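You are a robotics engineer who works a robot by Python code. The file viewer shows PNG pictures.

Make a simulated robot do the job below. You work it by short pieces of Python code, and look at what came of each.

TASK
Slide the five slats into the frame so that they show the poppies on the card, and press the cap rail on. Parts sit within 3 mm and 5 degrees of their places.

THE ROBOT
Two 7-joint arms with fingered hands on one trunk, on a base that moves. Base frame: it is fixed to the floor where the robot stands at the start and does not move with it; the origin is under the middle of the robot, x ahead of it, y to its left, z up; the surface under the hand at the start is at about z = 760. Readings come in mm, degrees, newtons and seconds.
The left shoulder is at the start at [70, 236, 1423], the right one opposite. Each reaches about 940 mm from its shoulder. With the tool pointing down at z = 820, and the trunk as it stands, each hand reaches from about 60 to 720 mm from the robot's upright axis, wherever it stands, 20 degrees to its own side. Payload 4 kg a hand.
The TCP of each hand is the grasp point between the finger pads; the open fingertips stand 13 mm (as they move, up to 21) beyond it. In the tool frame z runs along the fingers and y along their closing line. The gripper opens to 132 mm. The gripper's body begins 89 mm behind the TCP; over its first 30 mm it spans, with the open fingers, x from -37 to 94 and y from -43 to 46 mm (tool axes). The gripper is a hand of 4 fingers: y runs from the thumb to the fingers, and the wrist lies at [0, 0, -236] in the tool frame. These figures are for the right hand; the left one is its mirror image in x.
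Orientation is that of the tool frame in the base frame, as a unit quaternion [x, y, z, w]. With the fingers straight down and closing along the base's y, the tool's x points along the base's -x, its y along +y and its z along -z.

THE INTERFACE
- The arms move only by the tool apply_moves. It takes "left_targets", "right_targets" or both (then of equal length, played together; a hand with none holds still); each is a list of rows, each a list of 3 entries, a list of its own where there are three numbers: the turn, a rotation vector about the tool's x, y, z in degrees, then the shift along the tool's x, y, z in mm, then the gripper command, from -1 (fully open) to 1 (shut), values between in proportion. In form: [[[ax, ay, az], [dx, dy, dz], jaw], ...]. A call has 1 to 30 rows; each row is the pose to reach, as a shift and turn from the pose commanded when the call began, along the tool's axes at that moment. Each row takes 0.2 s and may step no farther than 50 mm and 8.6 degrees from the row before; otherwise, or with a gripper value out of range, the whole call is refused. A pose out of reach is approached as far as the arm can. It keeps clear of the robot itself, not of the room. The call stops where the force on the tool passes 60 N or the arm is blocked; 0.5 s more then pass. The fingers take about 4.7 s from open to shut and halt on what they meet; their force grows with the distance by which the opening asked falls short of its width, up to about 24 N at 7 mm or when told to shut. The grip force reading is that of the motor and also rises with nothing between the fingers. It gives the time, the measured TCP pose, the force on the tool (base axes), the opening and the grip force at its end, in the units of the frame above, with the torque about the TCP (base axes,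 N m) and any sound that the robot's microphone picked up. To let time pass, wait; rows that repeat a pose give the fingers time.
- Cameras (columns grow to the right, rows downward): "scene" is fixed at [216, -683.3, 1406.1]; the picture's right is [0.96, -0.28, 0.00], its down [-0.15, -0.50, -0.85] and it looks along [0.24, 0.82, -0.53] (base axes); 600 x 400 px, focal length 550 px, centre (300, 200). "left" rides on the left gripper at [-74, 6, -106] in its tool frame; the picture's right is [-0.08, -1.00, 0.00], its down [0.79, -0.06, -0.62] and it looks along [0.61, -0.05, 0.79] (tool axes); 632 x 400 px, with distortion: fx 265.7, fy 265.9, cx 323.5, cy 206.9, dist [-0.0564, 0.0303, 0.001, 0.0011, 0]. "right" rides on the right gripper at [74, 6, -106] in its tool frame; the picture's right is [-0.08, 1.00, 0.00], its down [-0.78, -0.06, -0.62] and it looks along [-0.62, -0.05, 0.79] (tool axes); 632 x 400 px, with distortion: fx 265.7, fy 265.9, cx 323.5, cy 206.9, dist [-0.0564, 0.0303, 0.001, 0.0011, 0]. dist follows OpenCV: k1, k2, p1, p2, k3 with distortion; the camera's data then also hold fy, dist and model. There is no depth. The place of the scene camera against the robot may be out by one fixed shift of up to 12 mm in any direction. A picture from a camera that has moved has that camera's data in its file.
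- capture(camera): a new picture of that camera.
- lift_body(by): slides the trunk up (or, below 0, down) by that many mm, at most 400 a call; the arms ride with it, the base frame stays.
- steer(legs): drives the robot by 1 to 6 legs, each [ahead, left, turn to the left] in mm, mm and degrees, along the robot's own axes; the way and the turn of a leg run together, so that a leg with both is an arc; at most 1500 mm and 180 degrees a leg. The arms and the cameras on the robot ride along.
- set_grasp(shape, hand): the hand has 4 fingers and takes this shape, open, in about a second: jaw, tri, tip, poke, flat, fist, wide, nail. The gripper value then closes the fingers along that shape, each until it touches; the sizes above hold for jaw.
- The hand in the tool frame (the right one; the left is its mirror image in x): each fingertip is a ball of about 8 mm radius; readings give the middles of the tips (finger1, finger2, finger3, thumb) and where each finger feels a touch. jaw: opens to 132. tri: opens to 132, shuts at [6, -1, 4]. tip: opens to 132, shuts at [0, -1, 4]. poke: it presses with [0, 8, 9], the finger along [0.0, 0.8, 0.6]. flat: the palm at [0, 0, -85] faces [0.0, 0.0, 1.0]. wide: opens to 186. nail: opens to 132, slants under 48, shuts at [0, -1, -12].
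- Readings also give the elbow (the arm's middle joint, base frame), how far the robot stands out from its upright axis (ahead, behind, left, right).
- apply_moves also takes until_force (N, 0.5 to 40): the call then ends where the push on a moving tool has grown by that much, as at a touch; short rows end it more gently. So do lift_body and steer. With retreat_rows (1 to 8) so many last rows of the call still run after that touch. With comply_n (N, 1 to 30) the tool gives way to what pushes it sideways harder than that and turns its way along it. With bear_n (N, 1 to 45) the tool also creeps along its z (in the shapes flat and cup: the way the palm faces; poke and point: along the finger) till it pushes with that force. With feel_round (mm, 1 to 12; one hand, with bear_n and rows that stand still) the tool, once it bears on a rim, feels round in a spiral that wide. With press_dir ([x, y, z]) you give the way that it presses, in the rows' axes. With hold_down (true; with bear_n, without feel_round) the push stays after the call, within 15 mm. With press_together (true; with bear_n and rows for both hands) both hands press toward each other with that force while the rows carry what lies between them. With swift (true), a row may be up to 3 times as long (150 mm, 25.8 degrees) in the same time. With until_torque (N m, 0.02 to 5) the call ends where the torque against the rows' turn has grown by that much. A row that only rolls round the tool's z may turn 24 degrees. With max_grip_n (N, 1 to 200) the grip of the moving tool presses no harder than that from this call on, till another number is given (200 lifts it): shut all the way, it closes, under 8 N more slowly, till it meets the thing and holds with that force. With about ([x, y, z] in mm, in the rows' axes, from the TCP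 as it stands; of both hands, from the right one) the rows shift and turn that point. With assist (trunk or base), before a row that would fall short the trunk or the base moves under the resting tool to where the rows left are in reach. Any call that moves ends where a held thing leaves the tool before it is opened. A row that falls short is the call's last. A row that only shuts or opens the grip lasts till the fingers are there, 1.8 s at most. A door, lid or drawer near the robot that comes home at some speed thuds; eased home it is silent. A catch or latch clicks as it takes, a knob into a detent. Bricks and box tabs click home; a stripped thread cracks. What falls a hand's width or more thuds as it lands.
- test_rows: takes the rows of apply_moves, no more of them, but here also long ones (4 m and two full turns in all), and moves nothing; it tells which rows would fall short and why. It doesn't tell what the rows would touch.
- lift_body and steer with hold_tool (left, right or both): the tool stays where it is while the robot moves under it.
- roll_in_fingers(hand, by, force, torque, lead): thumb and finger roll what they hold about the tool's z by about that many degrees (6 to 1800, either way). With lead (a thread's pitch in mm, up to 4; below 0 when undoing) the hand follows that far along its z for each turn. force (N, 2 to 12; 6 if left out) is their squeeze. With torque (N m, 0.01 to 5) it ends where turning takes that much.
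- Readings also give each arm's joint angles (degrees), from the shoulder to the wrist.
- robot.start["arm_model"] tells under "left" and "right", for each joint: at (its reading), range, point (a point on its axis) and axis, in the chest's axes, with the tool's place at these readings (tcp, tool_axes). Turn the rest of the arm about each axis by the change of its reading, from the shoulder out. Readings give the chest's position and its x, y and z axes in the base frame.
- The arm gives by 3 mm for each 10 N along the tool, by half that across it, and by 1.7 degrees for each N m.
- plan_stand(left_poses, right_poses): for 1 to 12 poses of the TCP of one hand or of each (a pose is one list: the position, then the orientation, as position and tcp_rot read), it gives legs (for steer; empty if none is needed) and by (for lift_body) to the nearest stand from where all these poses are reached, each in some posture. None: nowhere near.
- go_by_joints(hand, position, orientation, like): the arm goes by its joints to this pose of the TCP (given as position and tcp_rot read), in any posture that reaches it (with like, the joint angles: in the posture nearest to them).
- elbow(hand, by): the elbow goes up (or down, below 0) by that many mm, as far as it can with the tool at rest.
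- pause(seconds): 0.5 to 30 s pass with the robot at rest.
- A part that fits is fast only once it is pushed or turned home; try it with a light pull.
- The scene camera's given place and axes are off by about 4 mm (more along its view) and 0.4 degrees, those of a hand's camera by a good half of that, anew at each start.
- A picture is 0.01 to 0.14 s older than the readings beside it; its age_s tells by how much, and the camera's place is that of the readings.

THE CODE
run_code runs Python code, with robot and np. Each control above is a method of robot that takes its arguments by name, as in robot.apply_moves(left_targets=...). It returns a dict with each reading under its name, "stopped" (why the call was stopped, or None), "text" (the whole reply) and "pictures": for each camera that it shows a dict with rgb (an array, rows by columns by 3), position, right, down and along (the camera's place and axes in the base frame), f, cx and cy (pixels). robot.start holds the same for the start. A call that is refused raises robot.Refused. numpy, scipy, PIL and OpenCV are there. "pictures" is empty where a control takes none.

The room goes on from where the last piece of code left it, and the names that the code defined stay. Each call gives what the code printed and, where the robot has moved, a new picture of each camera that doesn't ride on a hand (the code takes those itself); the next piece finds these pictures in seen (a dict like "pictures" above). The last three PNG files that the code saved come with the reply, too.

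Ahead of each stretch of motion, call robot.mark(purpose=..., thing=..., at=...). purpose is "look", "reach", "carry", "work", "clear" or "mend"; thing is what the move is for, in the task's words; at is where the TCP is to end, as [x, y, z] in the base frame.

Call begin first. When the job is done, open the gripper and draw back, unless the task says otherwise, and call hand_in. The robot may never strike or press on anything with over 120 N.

Request:
begin()

```text
The code runs in /workdir/runs/start0.
time: 0.0
left_position: [592.9, 267.1, 1010.0]
left_tcp_rot: [0.0, 1.0, 0.001, 0.0]
left_wrist_force: [0.0, -0.6, -0.6]
left_moment: [0.02, -0.02, 0.0]
left_gripper_width: 131.6
left_finger_force: 0.1
left_shape: jaw
left_fingertips: [[-24.0, 74.0, 5.2], [-0.4, 74.6, 5.3], [22.7, 73.5, 4.9], [-0.9, -75.2, 3.8]]
left_joint angles: [26.0, 3.2, 0.1, 89.0, 6.7, -115.1, 82.5]
left_elbow: [250.5, 254.6, 1125.7]
right_position: [539.1, -146.0, 1111.0]
right_tcp_rot: [0.0, 1.0, 0.0, -0.001]
right_wrist_force: [-0.3, 0.7, 0.3]
right_moment: [-0.05, 0.01, 0.01]
right_gripper_width: 131.8
right_finger_force: 0.0
right_shape: jaw
right_fingertips: [[22.9, 74.5, 4.8], [-0.3, 74.2, 5.2], [-22.5, 74.0, 5.1], [0.2, -75.5, 4.1]]
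right_joint angles: [107.4, 27.7, -114.7, 98.7, -71.5, 12.6, 69.8]
right_elbow: [381.9, -371.7, 1506.3]
trunk travel left (down, up): [-903.0, 37.0]
robot x, y, heading: [2.3, -1.0, -0.1]
stands out: [693.0, 288.0, 350.0, 450.0]
chest position: [5.9, 1.0, 1423.7]
chest axes: [[1.0, 0.0, -0.0039], [0.0, 1.0, 0.0], [0.0039, 0.0, 1.0]]
at 0 s; pictures: scene
```

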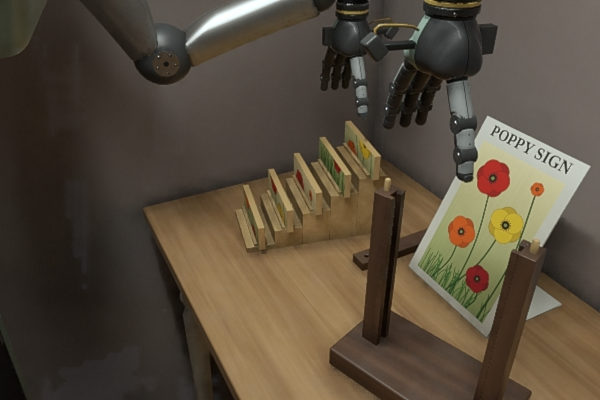

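```python
from PIL import Image
import cv2, json
print(robot.start.keys())
print(robot.start['arm_model'])
P={}
for c in ['scene','left','right']:
    r=robot.capture(camera=c)
    p=r['pictures'][c]; P[c]=p
    print(c,{k:v for k,v in p.items() if k!='rgb'})
    im=Image.fromarray(p['rgb']); im.resize((im.width*2,im.height*2),Image.LANCZOS).save(f'{c}0.png')
```

```text
dict_keys(['stopped', 'text', 'time', 'left_position', 'left_tcp_rot', 'left_wrist_force', 'left_moment', 'left_gripper_width', 'left_finger_force', 'left_shape', 'left_fingertips', 'left_joint angles', 'left_elbow', 'right_position', 'right_tcp_rot', 'right_wrist_force', 'right_moment', 'right_gripper_width', 'right_finger_force', 'right_shape', 'right_fingertips', 'right_joint angles', 'right_elbow', 'trunk travel left (down, up)', 'robot x, y, heading', 'stands out', 'chest position', 'chest axes', 'pictures', 'arm_model'])
{'left': {'at': [25.99, 3.18, 0.08, 89.04, 6.69, -115.06, 82.47], 'range': [[-66.0, 170.0], [-23.0, 147.0], [-147.0, 147.0], [2.0, 144.0], [-84.0, 84.0], [-115.0, 115.0], [-172.0, 172.0]], 'point': [[64.5, 162.3, 0.5], [64.5, 235.5, 0.5], [110.4, 241.3, -92.8], [245.8, 254.9, -296.7], [512.6, 257.3, -205.5], [582.8, 266.6, -171.8], [583.2, 266.6, -226.8]], 'axis': [[0.0, -1.0, 0.0], [0.8971, 0.0, 0.4418], [-0.4411, -0.0555, 0.8957], [0.0258, -0.9985, -0.0492], [-0.426, -0.0555, 0.903], [0.131, -0.9914, 0.0009], [-0.0068, 0.0, 1.0]], 'slides': [False, False, False, False, False, False, False], 'tcp': [584.4, 266.6, -408.1], 'tool_axes': [[-1.0, 0.0, -0.0068], [0.0, 1.0, 0.0], [0.0068, 0.0, -1.0]]}, 'right': {'at': [107.37, 27.68, -114.71, 98.68, -71.47, 12.58, 69.76], 'range': [[-66.0, 170.0], [-23.0, 147.0], [-147.0, 147.0], [2.0, 144.0], [-84.0, 84.0], [-115.0, 115.0], [-172.0, 172.0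]], 'point': [[64.5, -162.2, 0.5], [64.5, -235.5, 0.5], [152.4, -283.9, 28.4], [374.3, -371.6, 85.0], [513.7, -139.8, 5.7], [530.2, -145.8, -70.8], [530.6, -145.8, -125.8]], 'axis': [[0.0, -1.0, 0.0], [0.3023, 0.0, -0.9532], [0.8441, -0.4646, 0.2677], [-0.0895, 0.3702, 0.9246], [0.9142, -0.3379, 0.2238], [0.3464, 0.9381, 0.0017], [0.0064, -0.0006, -1.0]], 'slides': [False, False, False, False, False, False, False], 'tcp': [531.7, -145.9, -307.1], 'tool_axes': [[-1.0, 0.0004, -0.0064], [0.0004, 1.0, -0.0006], [0.0064, -0.0006, -1.0]]}}
scene {'position': array([ 216. , -683.3, 1406.1]), 'right': array([ 0.9589, -0.2837,  0.    ]), 'down': array([-0.1493, -0.5046, -0.8504]), 'along': array([ 0.2412,  0.8154, -0.5262]), 'f': 549.5, 'cx': 300.0, 'cy': 200.0, 'age_s': 0.095}
left {'position': array([ 665. ,  272.5, 1114.9]), 'right': array([ 7.73e-02, -9.97e-01,  7.00e-04]), 'down': array([-0.7831, -0.0602,  0.619 ]), 'along': array([-0.6171, -0.0484, -0.7854]), 'f': 265.7, 'cx': 323.5, 'cy': 206.9, 'fy': 265.9, 'dist': array([-0.0564,  0.0303,  0.001 ,  0.0011,  0.    ]), 'model': 'radial', 'age_s': 0.086}
right {'position': array([ 466.2, -139.3, 1216.8]), 'right': array([7.960e-02, 9.969e-01, 4.000e-04]), 'down': array([ 0.7859, -0.063 ,  0.6151]), 'along': array([ 0.6132, -0.0487, -0.7884]), 'f': 265.7, 'cx': 323.5, 'cy': 206.9, 'fy': 265.9, 'dist': array([-0.0564,  0.0303,  0.001 ,  0.0011,  0.    ]), 'model': 'radial', 'age_s': 0.093}
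at 0 s; pictures: scene0.png, left0.png, right0.png
```

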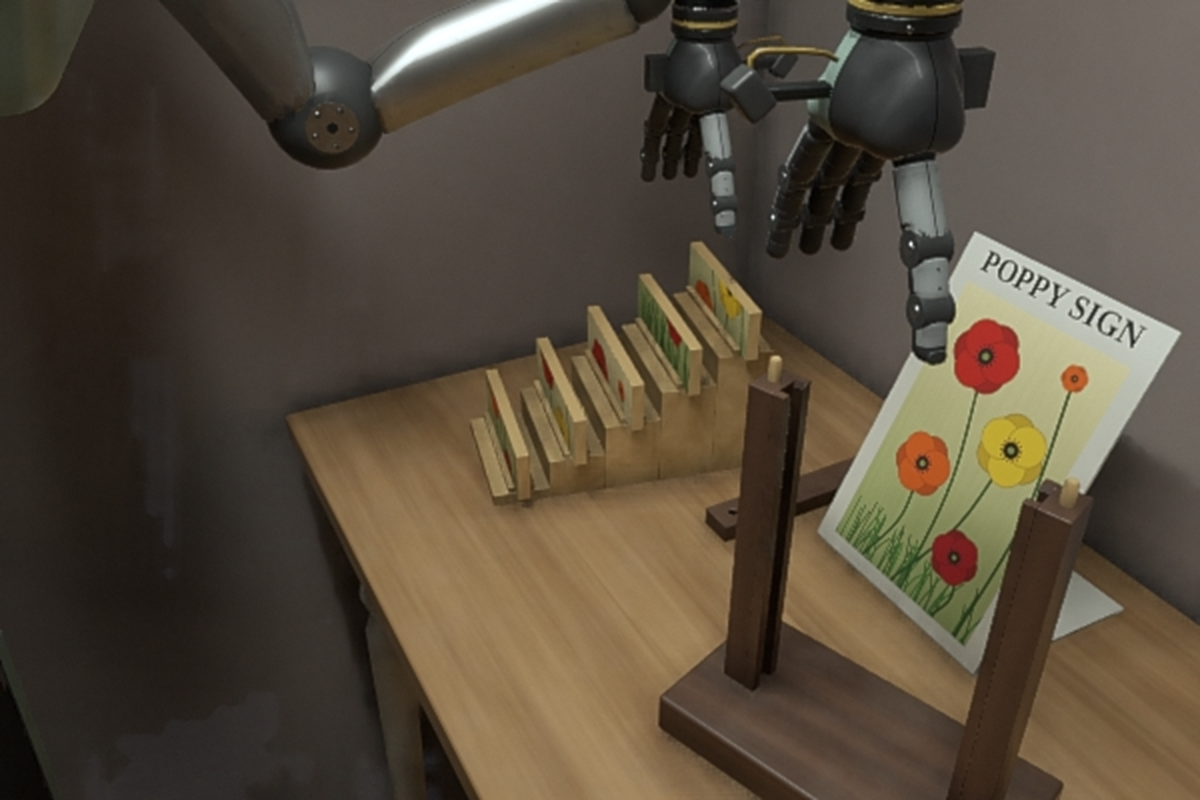

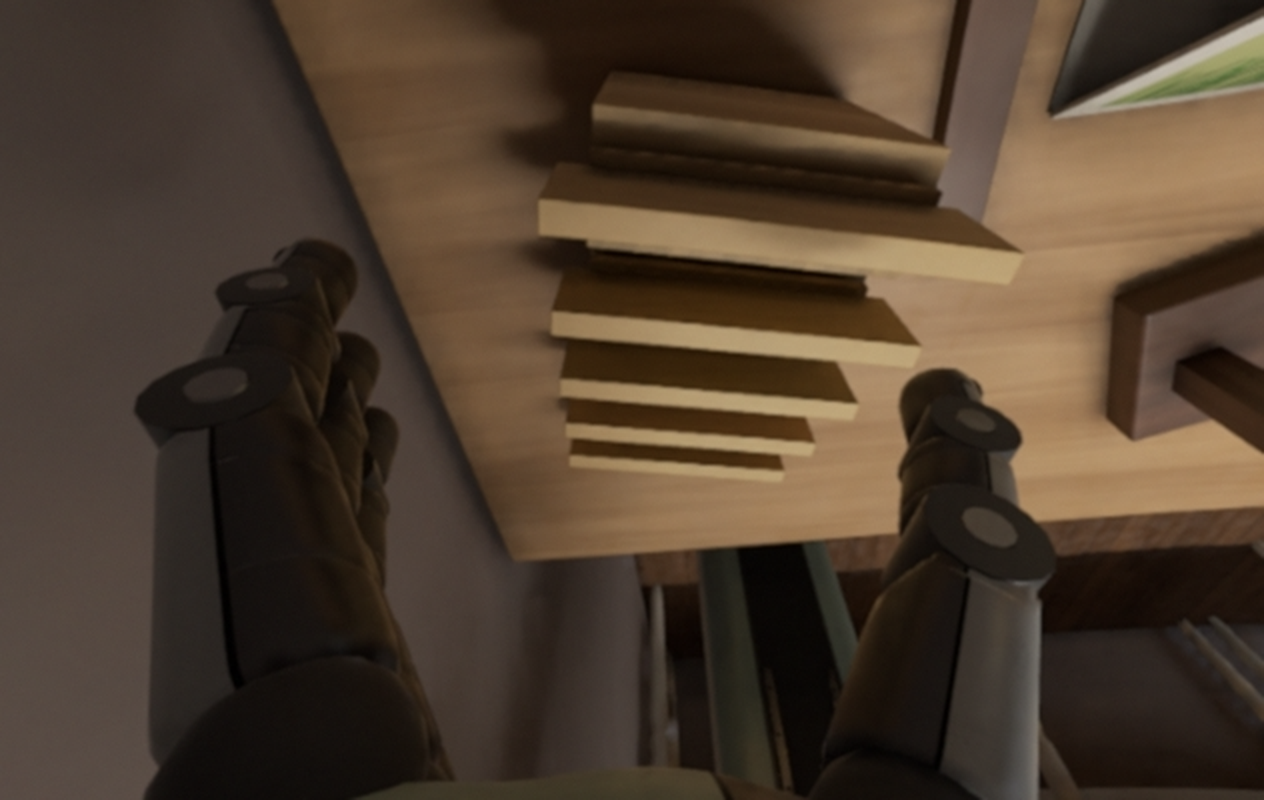

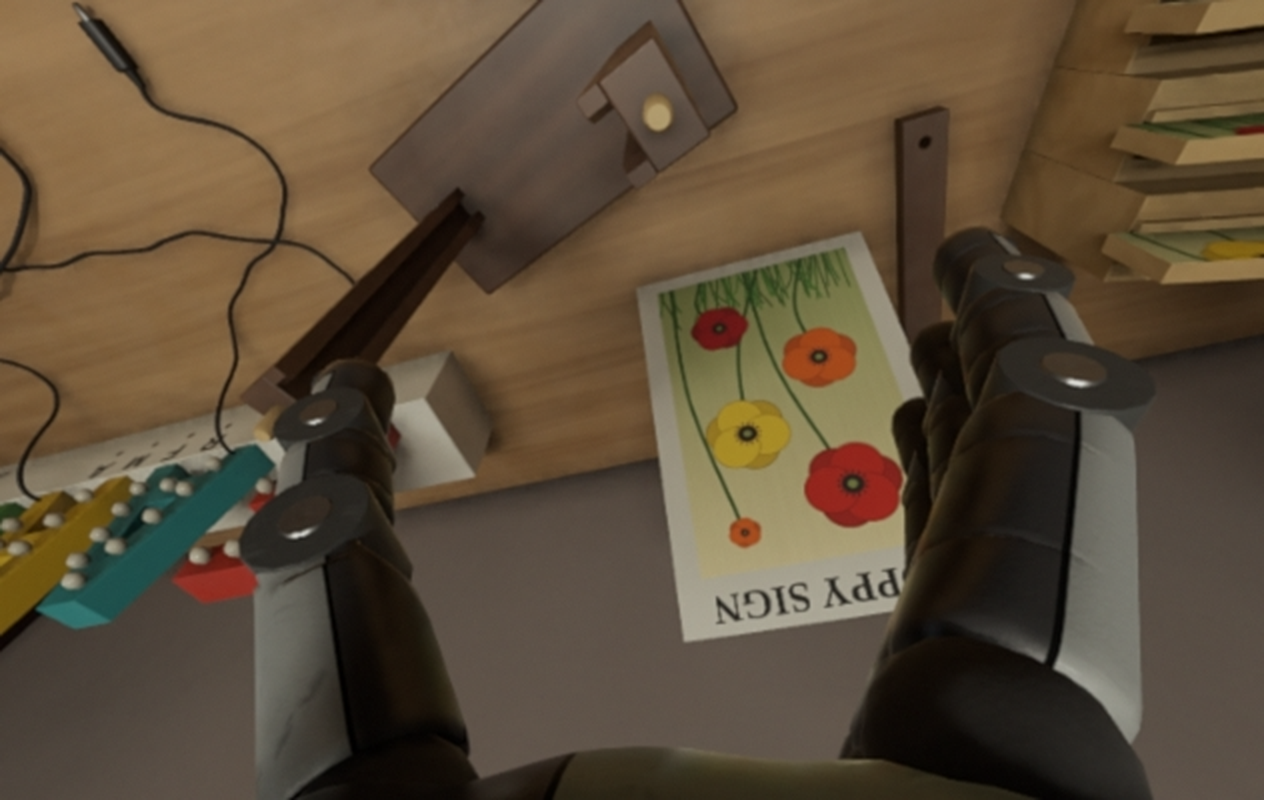

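```python
from PIL import ImageDraw
from scipy.spatial.transform import Rotation as Rot
def cap(c,n=6):
    acc=[]
    for i in range(n):
        r=robot.capture(camera=c); p=r['pictures'][c]; acc.append(p['rgb'].astype(float))
    p=dict(p); p['rgb']=np.mean(acc,0).round().astype(np.uint8); p['std']=np.std(acc,0).mean()
    return p
def crop(p,box,s,name,gain=1.0,grid=10,pts=None,rot=0):
    x0,y0,x1,y1=box
    a=np.clip(255*(p['rgb']/255.)**(1/gain),0,255).astype(np.uint8)
    im=Image.fromarray(a).crop(box).resize((int((x1-x0)*s),int((y1-y0)*s)),Image.BICUBIC)
    d=ImageDraw.Draw(im)
    if grid:
        for x in range((x0//grid+1)*grid,x1,grid):
            X=(x-x0+.5)*s; d.line([X,0,X,6],fill='cyan'); d.text((X-8,8),str(x),fill='cyan')
        for y in range((y0//grid+1)*grid,y1,grid):
            Y=(y-y0+.5)*s; d.line([0,Y,6,Y],fill='cyan'); d.text((8,Y-5),str(y),fill='cyan')
    if pts is not None:
        for u,v in pts:
            X=(u-x0+.5)*s;Y=(v-y0+.5)*s
            d.ellipse([X-2,Y-2,X+2,Y+2],outline='red')
    if rot: im=im.rotate(rot,expand=True)
    im.save(name)
    return im
for c in P: P[c]=cap(c); print(P[c]['std'])
P0=dict(P)
crop(P['scene'],(225,110,395,265),7,'a.png',1.2)
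crop(P['scene'],(395,105,600,345),5,'b.png',1.0)
crop(P['scene'],(320,165,560,400),5,'c.png',1.5)
```

```text
0.6966139981842908
4.250925634417091
7.191548392872369
at 0 s; pictures: a.png, b.png, c.png
```

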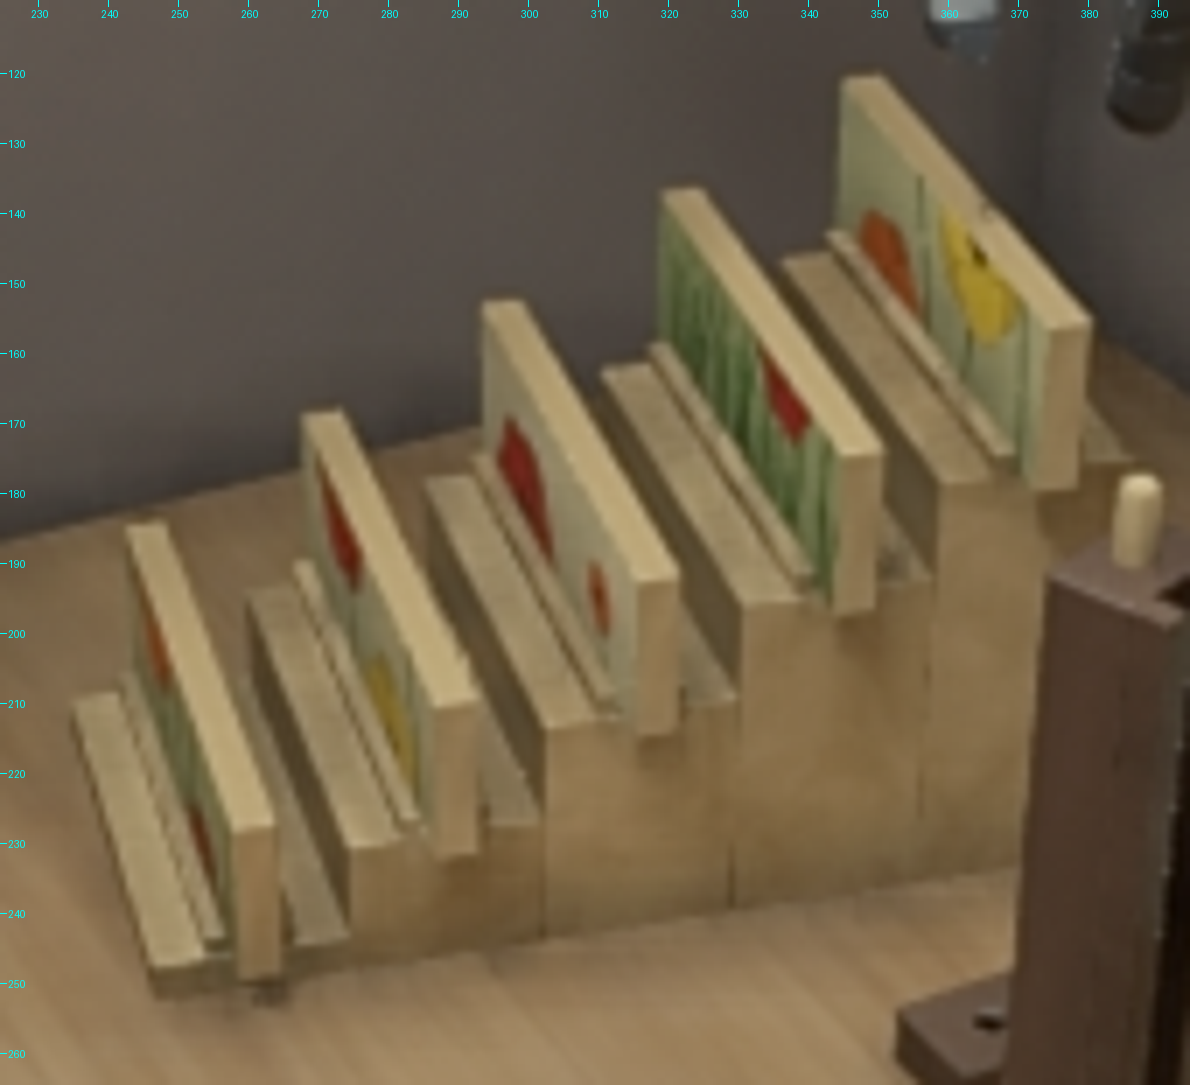

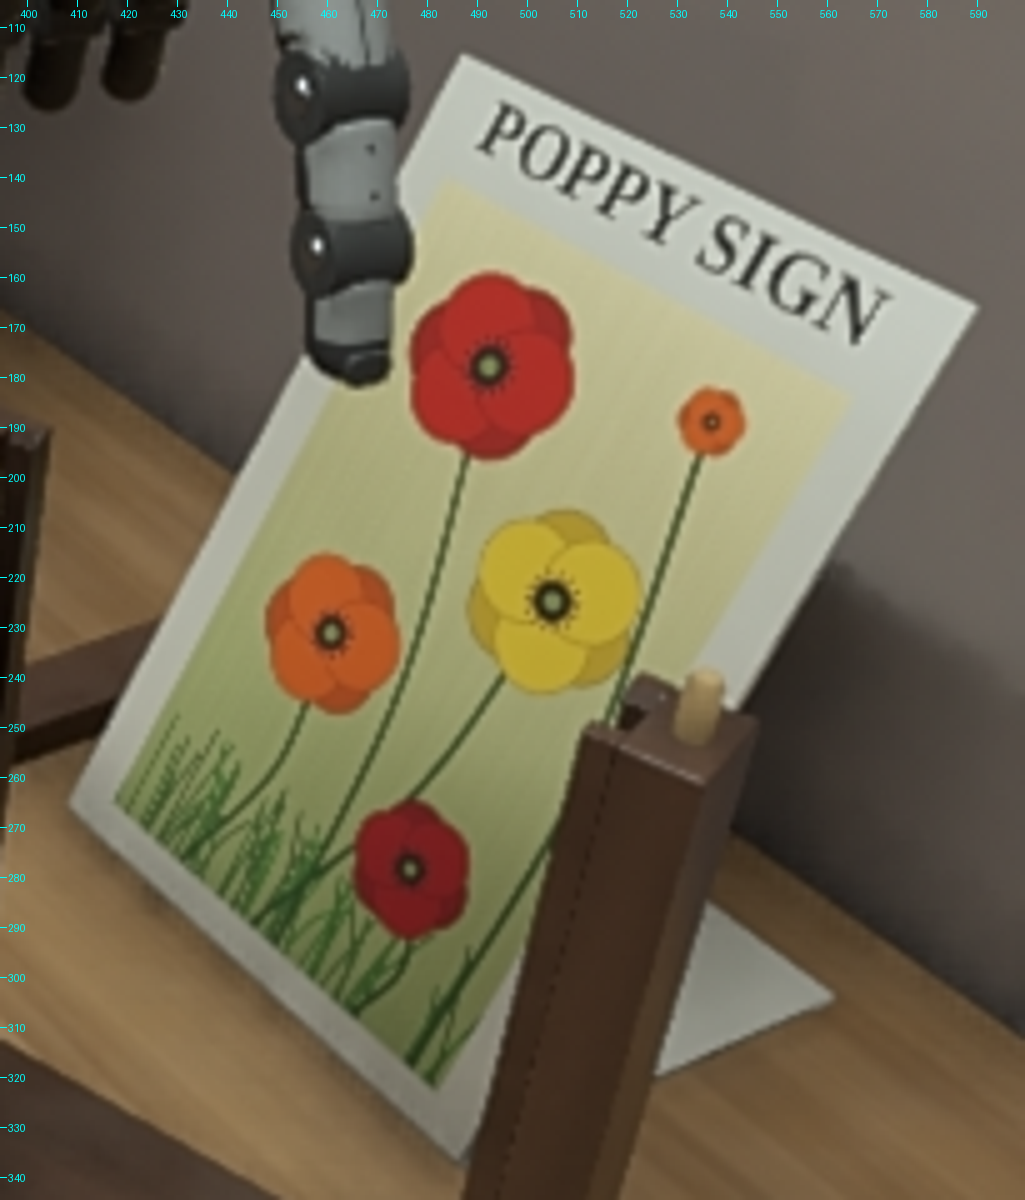

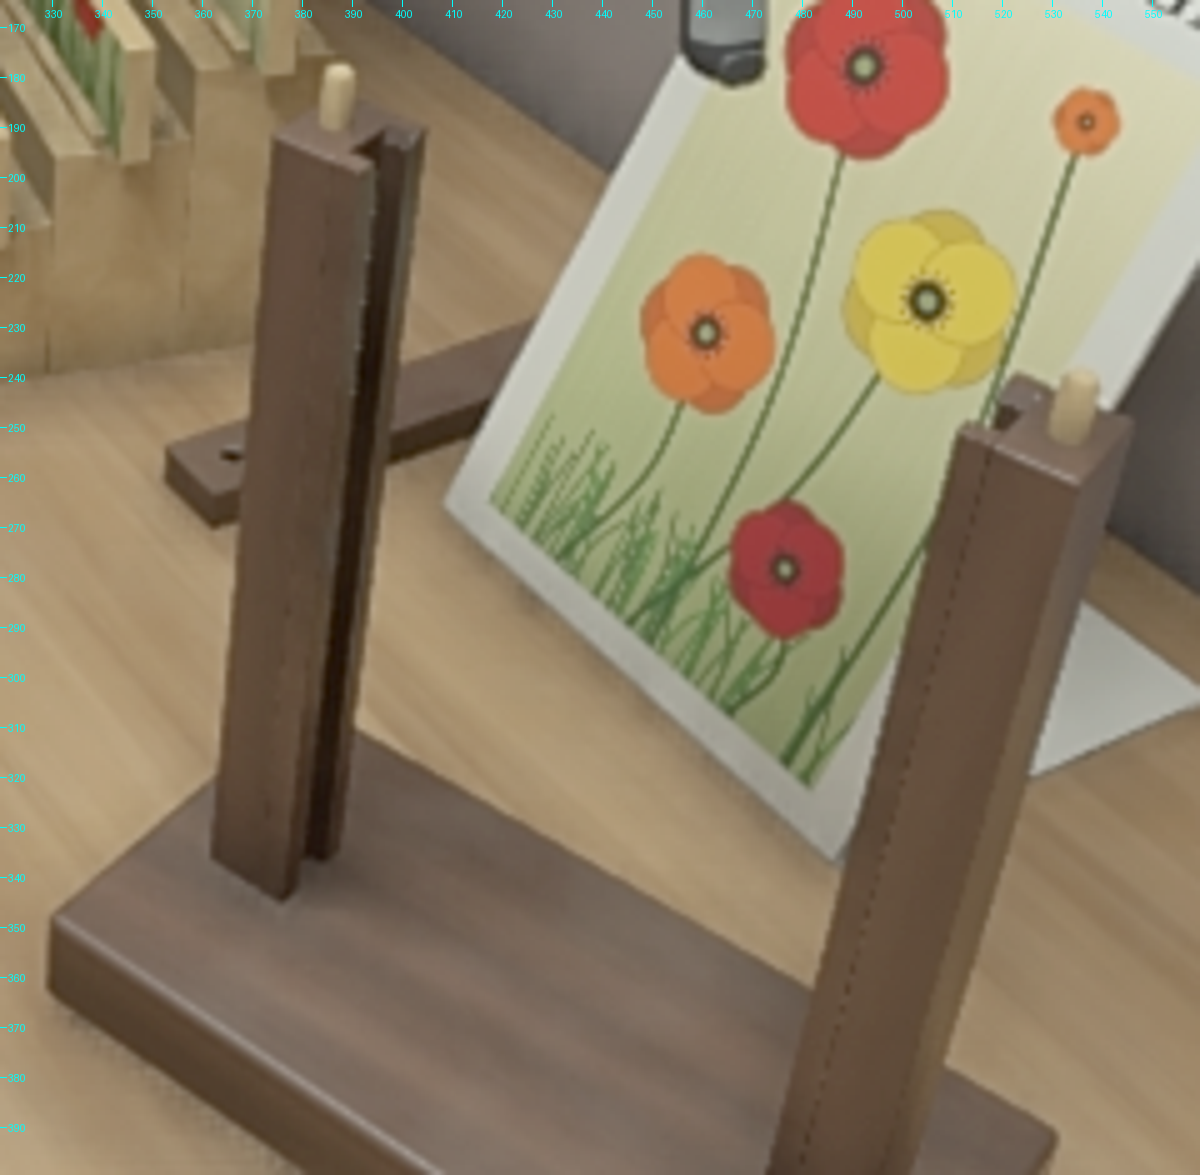

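```python
for c in ['left','right']: P[c]=cap(c,16)
P0=dict(P)
crop(P['left'],(255,25,525,250),5,'a.png',1.3)
crop(P['right'],(270,0,380,110),10,'b.png',1.6)
crop(P['right'],(110,60,290,230),7,'c.png',1.8)
```

```text
at 0 s; pictures: a.png, b.png, c.png
```

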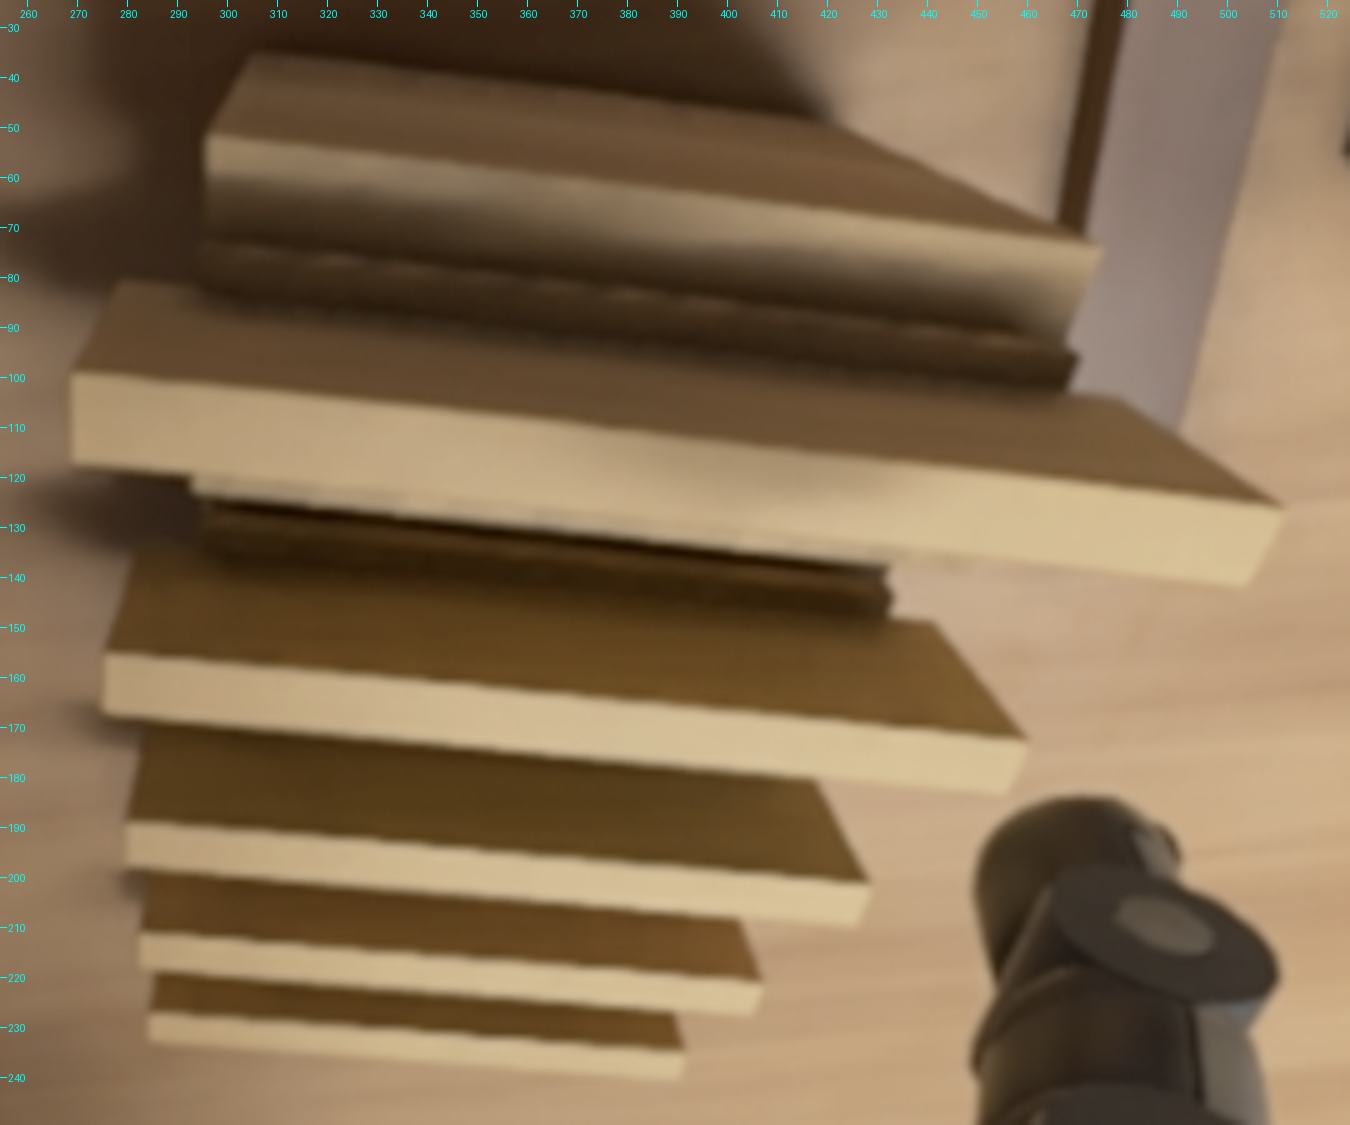

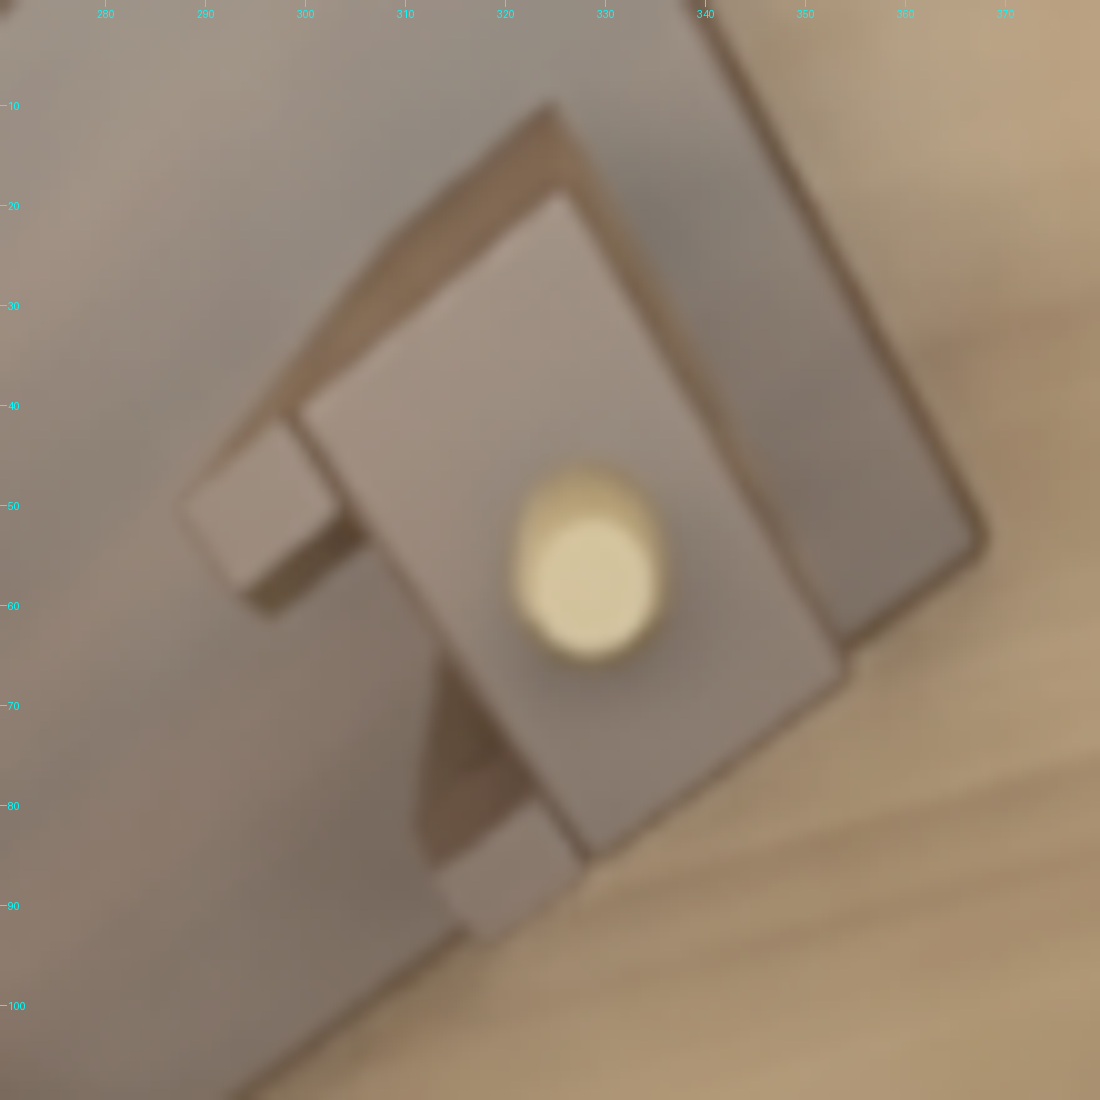

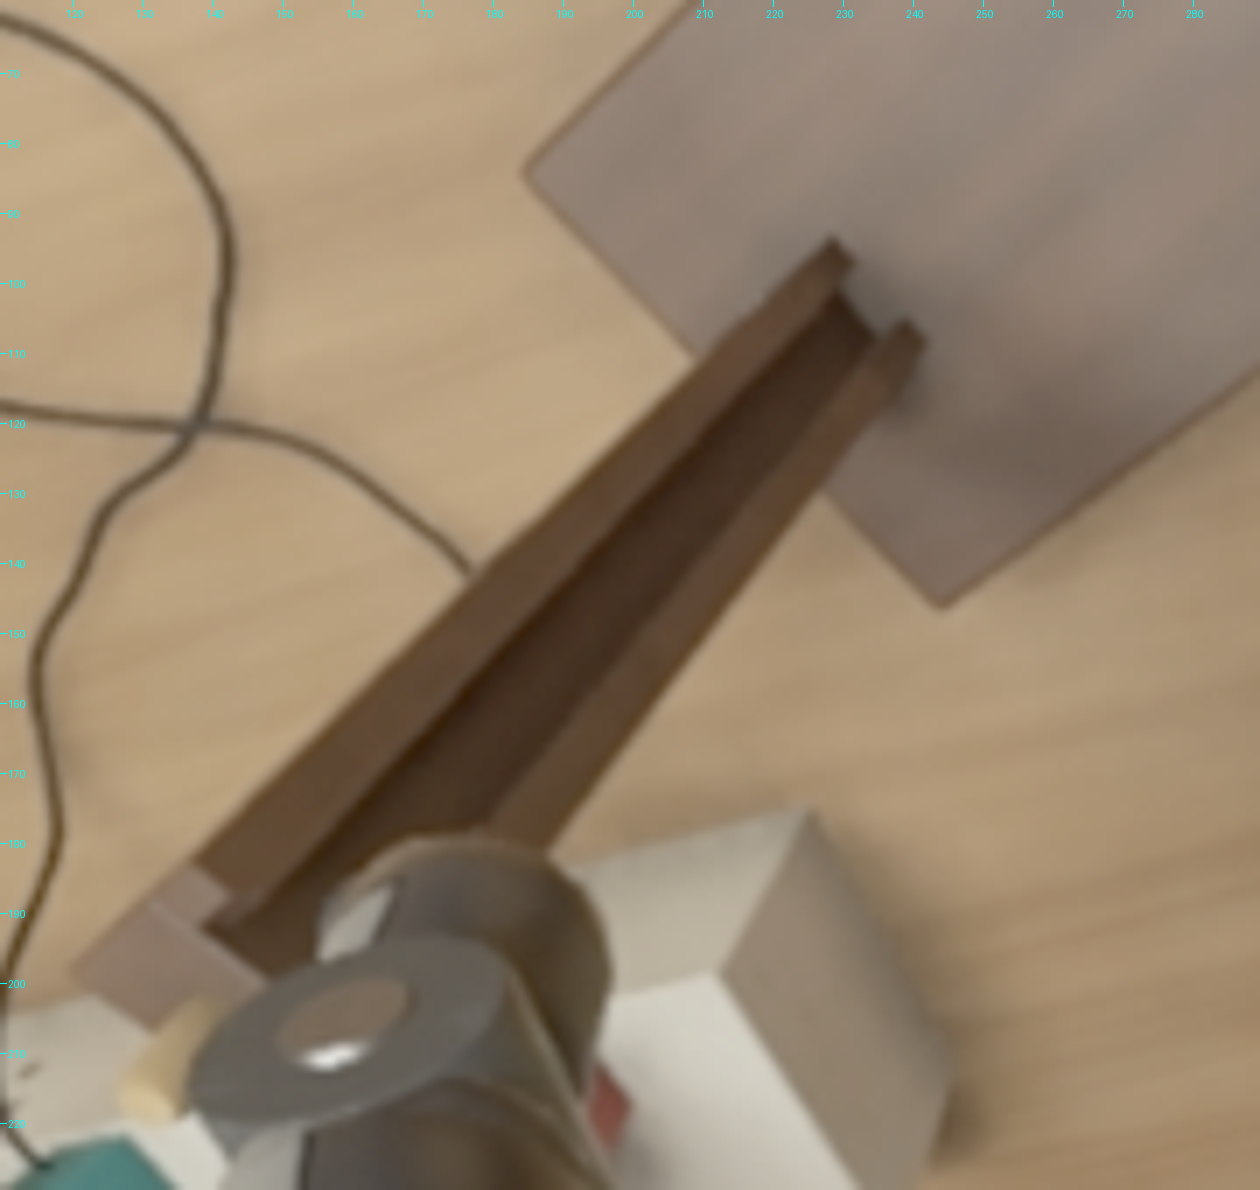

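```python
def camR(p): return np.array([p['right'],p['down'],p['along']]).T
def K(p): return np.array([[p['f'],0,p['cx']],[0,p.get('fy',p['f']),p['cy']],[0,0,1.]])
def ray(p,uv):
    n=cv2.undistortPointsIter(np.array([[uv]],float),K(p),np.array(p.get('dist',np.zeros(5)),float),None,None,(3,50,1e-9))[0,0]
    d=camR(p)@np.array([n[0],n[1],1]); return np.array(p['position'],float),d/np.linalg.norm(d)
def proj(p,X):
    X=np.atleast_2d(np.array(X,float)); Xc=(X-p['position'])@camR(p)
    return cv2.projectPoints(Xc,np.zeros(3),np.zeros(3),K(p),np.array(p.get('dist',np.zeros(5)),float))[0][:,0]
def onz(p,uv,z):
    o,d=ray(p,uv); return o+d*(z-o[2])/d[2]
def tri(*obs):
    A=np.zeros((3,3));b=np.zeros(3);rs=[ray(p,uv) for p,uv in obs]
    for o,d in rs:
        M=np.eye(3)-np.outer(d,d);A+=M;b+=M@o
    X=np.linalg.solve(A,b)
    return X.round(1),[round(float(np.linalg.norm(np.cross(X-o,d))),1) for o,d in rs]
def cp(box,s): return lambda X,Y:(X/s+box[0]-.5,Y/s+box[1]-.5)
np.set_printoptions(suppress=True,precision=2,linewidth=150)
sa=cp((225,110),7); la=cp((255,25),5); sc=cp((320,165),5); rb=cp((270,0),10); rc=cp((110,60),7)
S,L,R=P['scene'],P['left'],P['right']
# per slat: left-front, left-back, right-front, right-back (top face)
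sl_s=[[(127,526),(165,523),(233,829),(273,825)],[(303,414),(342,411),(437,706),(478,702)],[(483,303),(521,300),(638,582),(679,578)],[(663,191),(701,188),(841,457),(882,452)],[(843,78),(880,75),(1047,329),(1090,322)]]
sl_l=[[(148,1040),(149,1013),(680,1080),(686,1052)],[(139,968),(140,932),(755,1015),(763,984)],[(125,866),(126,821),(859,926),(871,884)],[(103,713),(106,653),(1008,794),(1029,740)],[(72,463),(72,373),(1247,586),(1285,508)]]
SL=[]
for a,b in zip(sl_s,sl_l):
    pts=[tri((S,sa(*u)),(L,la(*v))) for u,v in zip(a,b)]
    print(pts); X=np.array([q[0] for q in pts]); SL.append(X)
    d=X[:2].mean(0)-X[2:].mean(0); print(' c',X.mean(0),'len',np.linalg.norm(d),'ang',np.degrees(np.arctan2(d[1],d[0])),'th',np.linalg.norm(X[0]-X[1]),np.linalg.norm(X[2]-X[3]))
print('Lpeg top',tri((S,sc(340,68)),(R,rb(591,587))))
print('Lpost outer front',tri((S,sc(274,136)),(R,rb(561,190))))
print('Lpost inner back',tri((S,sc(427,128)),(R,rb(485,946))))
print('Lpost inner front',tri((S,sc(361,172)),(R,rb(180,508))))
print('Lpost foot outer front',tri((S,sc(211,857)),(R,rb(551,100))))
print('Rpeg top',tri((S,sc(1081,376)),(R,rc(148,1100))))
print('Rpost outer front',tri((S,sc(1078,484)),(R,rc(70,972))))
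print('Rpost inner front',tri((S,sc(958,430)),(R,rc(192,858))))
print('base R back',tri((S,sc(1058,1133)),(R,rc(942,609))))
crop(R,(420,30,632,190),6,'a.png',1.3)
crop(L,(440,0,632,240),5,'b.png',1.3)
```

```text
[(array([384. , 310. , 825.2]), [0.0, 0.0]), (array([395.2, 309.4, 825. ]), [0.3, 0.3]), (array([379.2, 145.8, 824.6]), [0.3, 0.3]), (array([390.1, 146.3, 823.4]), [0.3, 0.3])]
 c [387.12 227.88 824.55] len 163.72854057860528 ang 88.26747533001124 th 11.217842929904117 10.977249200050114
[(array([439. , 308. , 855.9]), [0.2, 0.2]), (array([450.8, 307.6, 855.4]), [0.0, 0.0]), (array([434.8, 144.3, 854.5]), [0.8, 0.8]), (array([445.8, 144.7, 853.8]), [1.3, 1.3])]
 c [442.6  226.15 854.9 ] len 163.37166216942276 ang 88.38646106711884 th 11.817360111293903 11.029505881951378
[(array([494.4, 306.2, 886.2]), [0.2, 0.2]), (array([506. , 305.7, 885.8]), [0.3, 0.3]), (array([489.6, 142.7, 884.3]), [0.9, 0.9]), (array([501. , 143.2, 883.4]), [1.1, 1.1])]
 c [497.75 224.45 884.93] len 163.0878061045644 ang 88.27813008703504 th 11.617658972443657 11.446396812971294
[(array([549.5, 304.5, 916.4]), [0.5, 0.5]), (array([561. , 303.6, 916.3]), [0.6, 0.6]), (array([544.6, 141.6, 913.8]), [1.0, 1.0]), (array([556. , 141.8, 913.4]), [1.2, 1.2])]
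 c [552.77 222.88 914.98] len 162.44872267888107 ang 88.25361088354732 th 11.53559708034222 11.408768557561304
[(array([604. , 302.3, 947. ]), [0.7, 0.7]), (array([615.4, 301.8, 946.7]), [0.8, 0.8]), (array([599.6, 140.3, 944. ]), [1.5, 1.5]), (array([611.4, 140.5, 944.1]), [2.0, 2.0])]
 c [607.6  221.23 945.45] len 161.7287930456417 ang 88.51167246547581 th 11.414902540100789 11.802118453904745
Lpeg top (array([ 489.7, -139.1, 1067.2]), [1.5, 1.5])
Lpost outer front (array([ 473.3, -139.2, 1050.5]), [1.3, 1.3])
Lpost inner back (array([ 511.4, -146.7, 1050.2]), [1.8, 1.8])
Lpost inner front (array([ 486.5, -161.4, 1050.3]), [1.7, 1.7])
Lpost foot outer front (array([ 472.4, -138.9,  798. ]), [1.3, 1.3])
Rpeg top (array([ 586.9, -301. , 1062.7]), [2.8, 2.8])
Rpost outer front (array([ 579.2, -316. , 1047.1]), [2.7, 2.7])
Rpost inner front (array([ 565.5, -293.1, 1047.5]), [3.0, 3.0])
base R back (array([ 656.3, -293.8,  791. ]), [2.6, 2.6])
at 0 s; pictures: a.png, b.png
```

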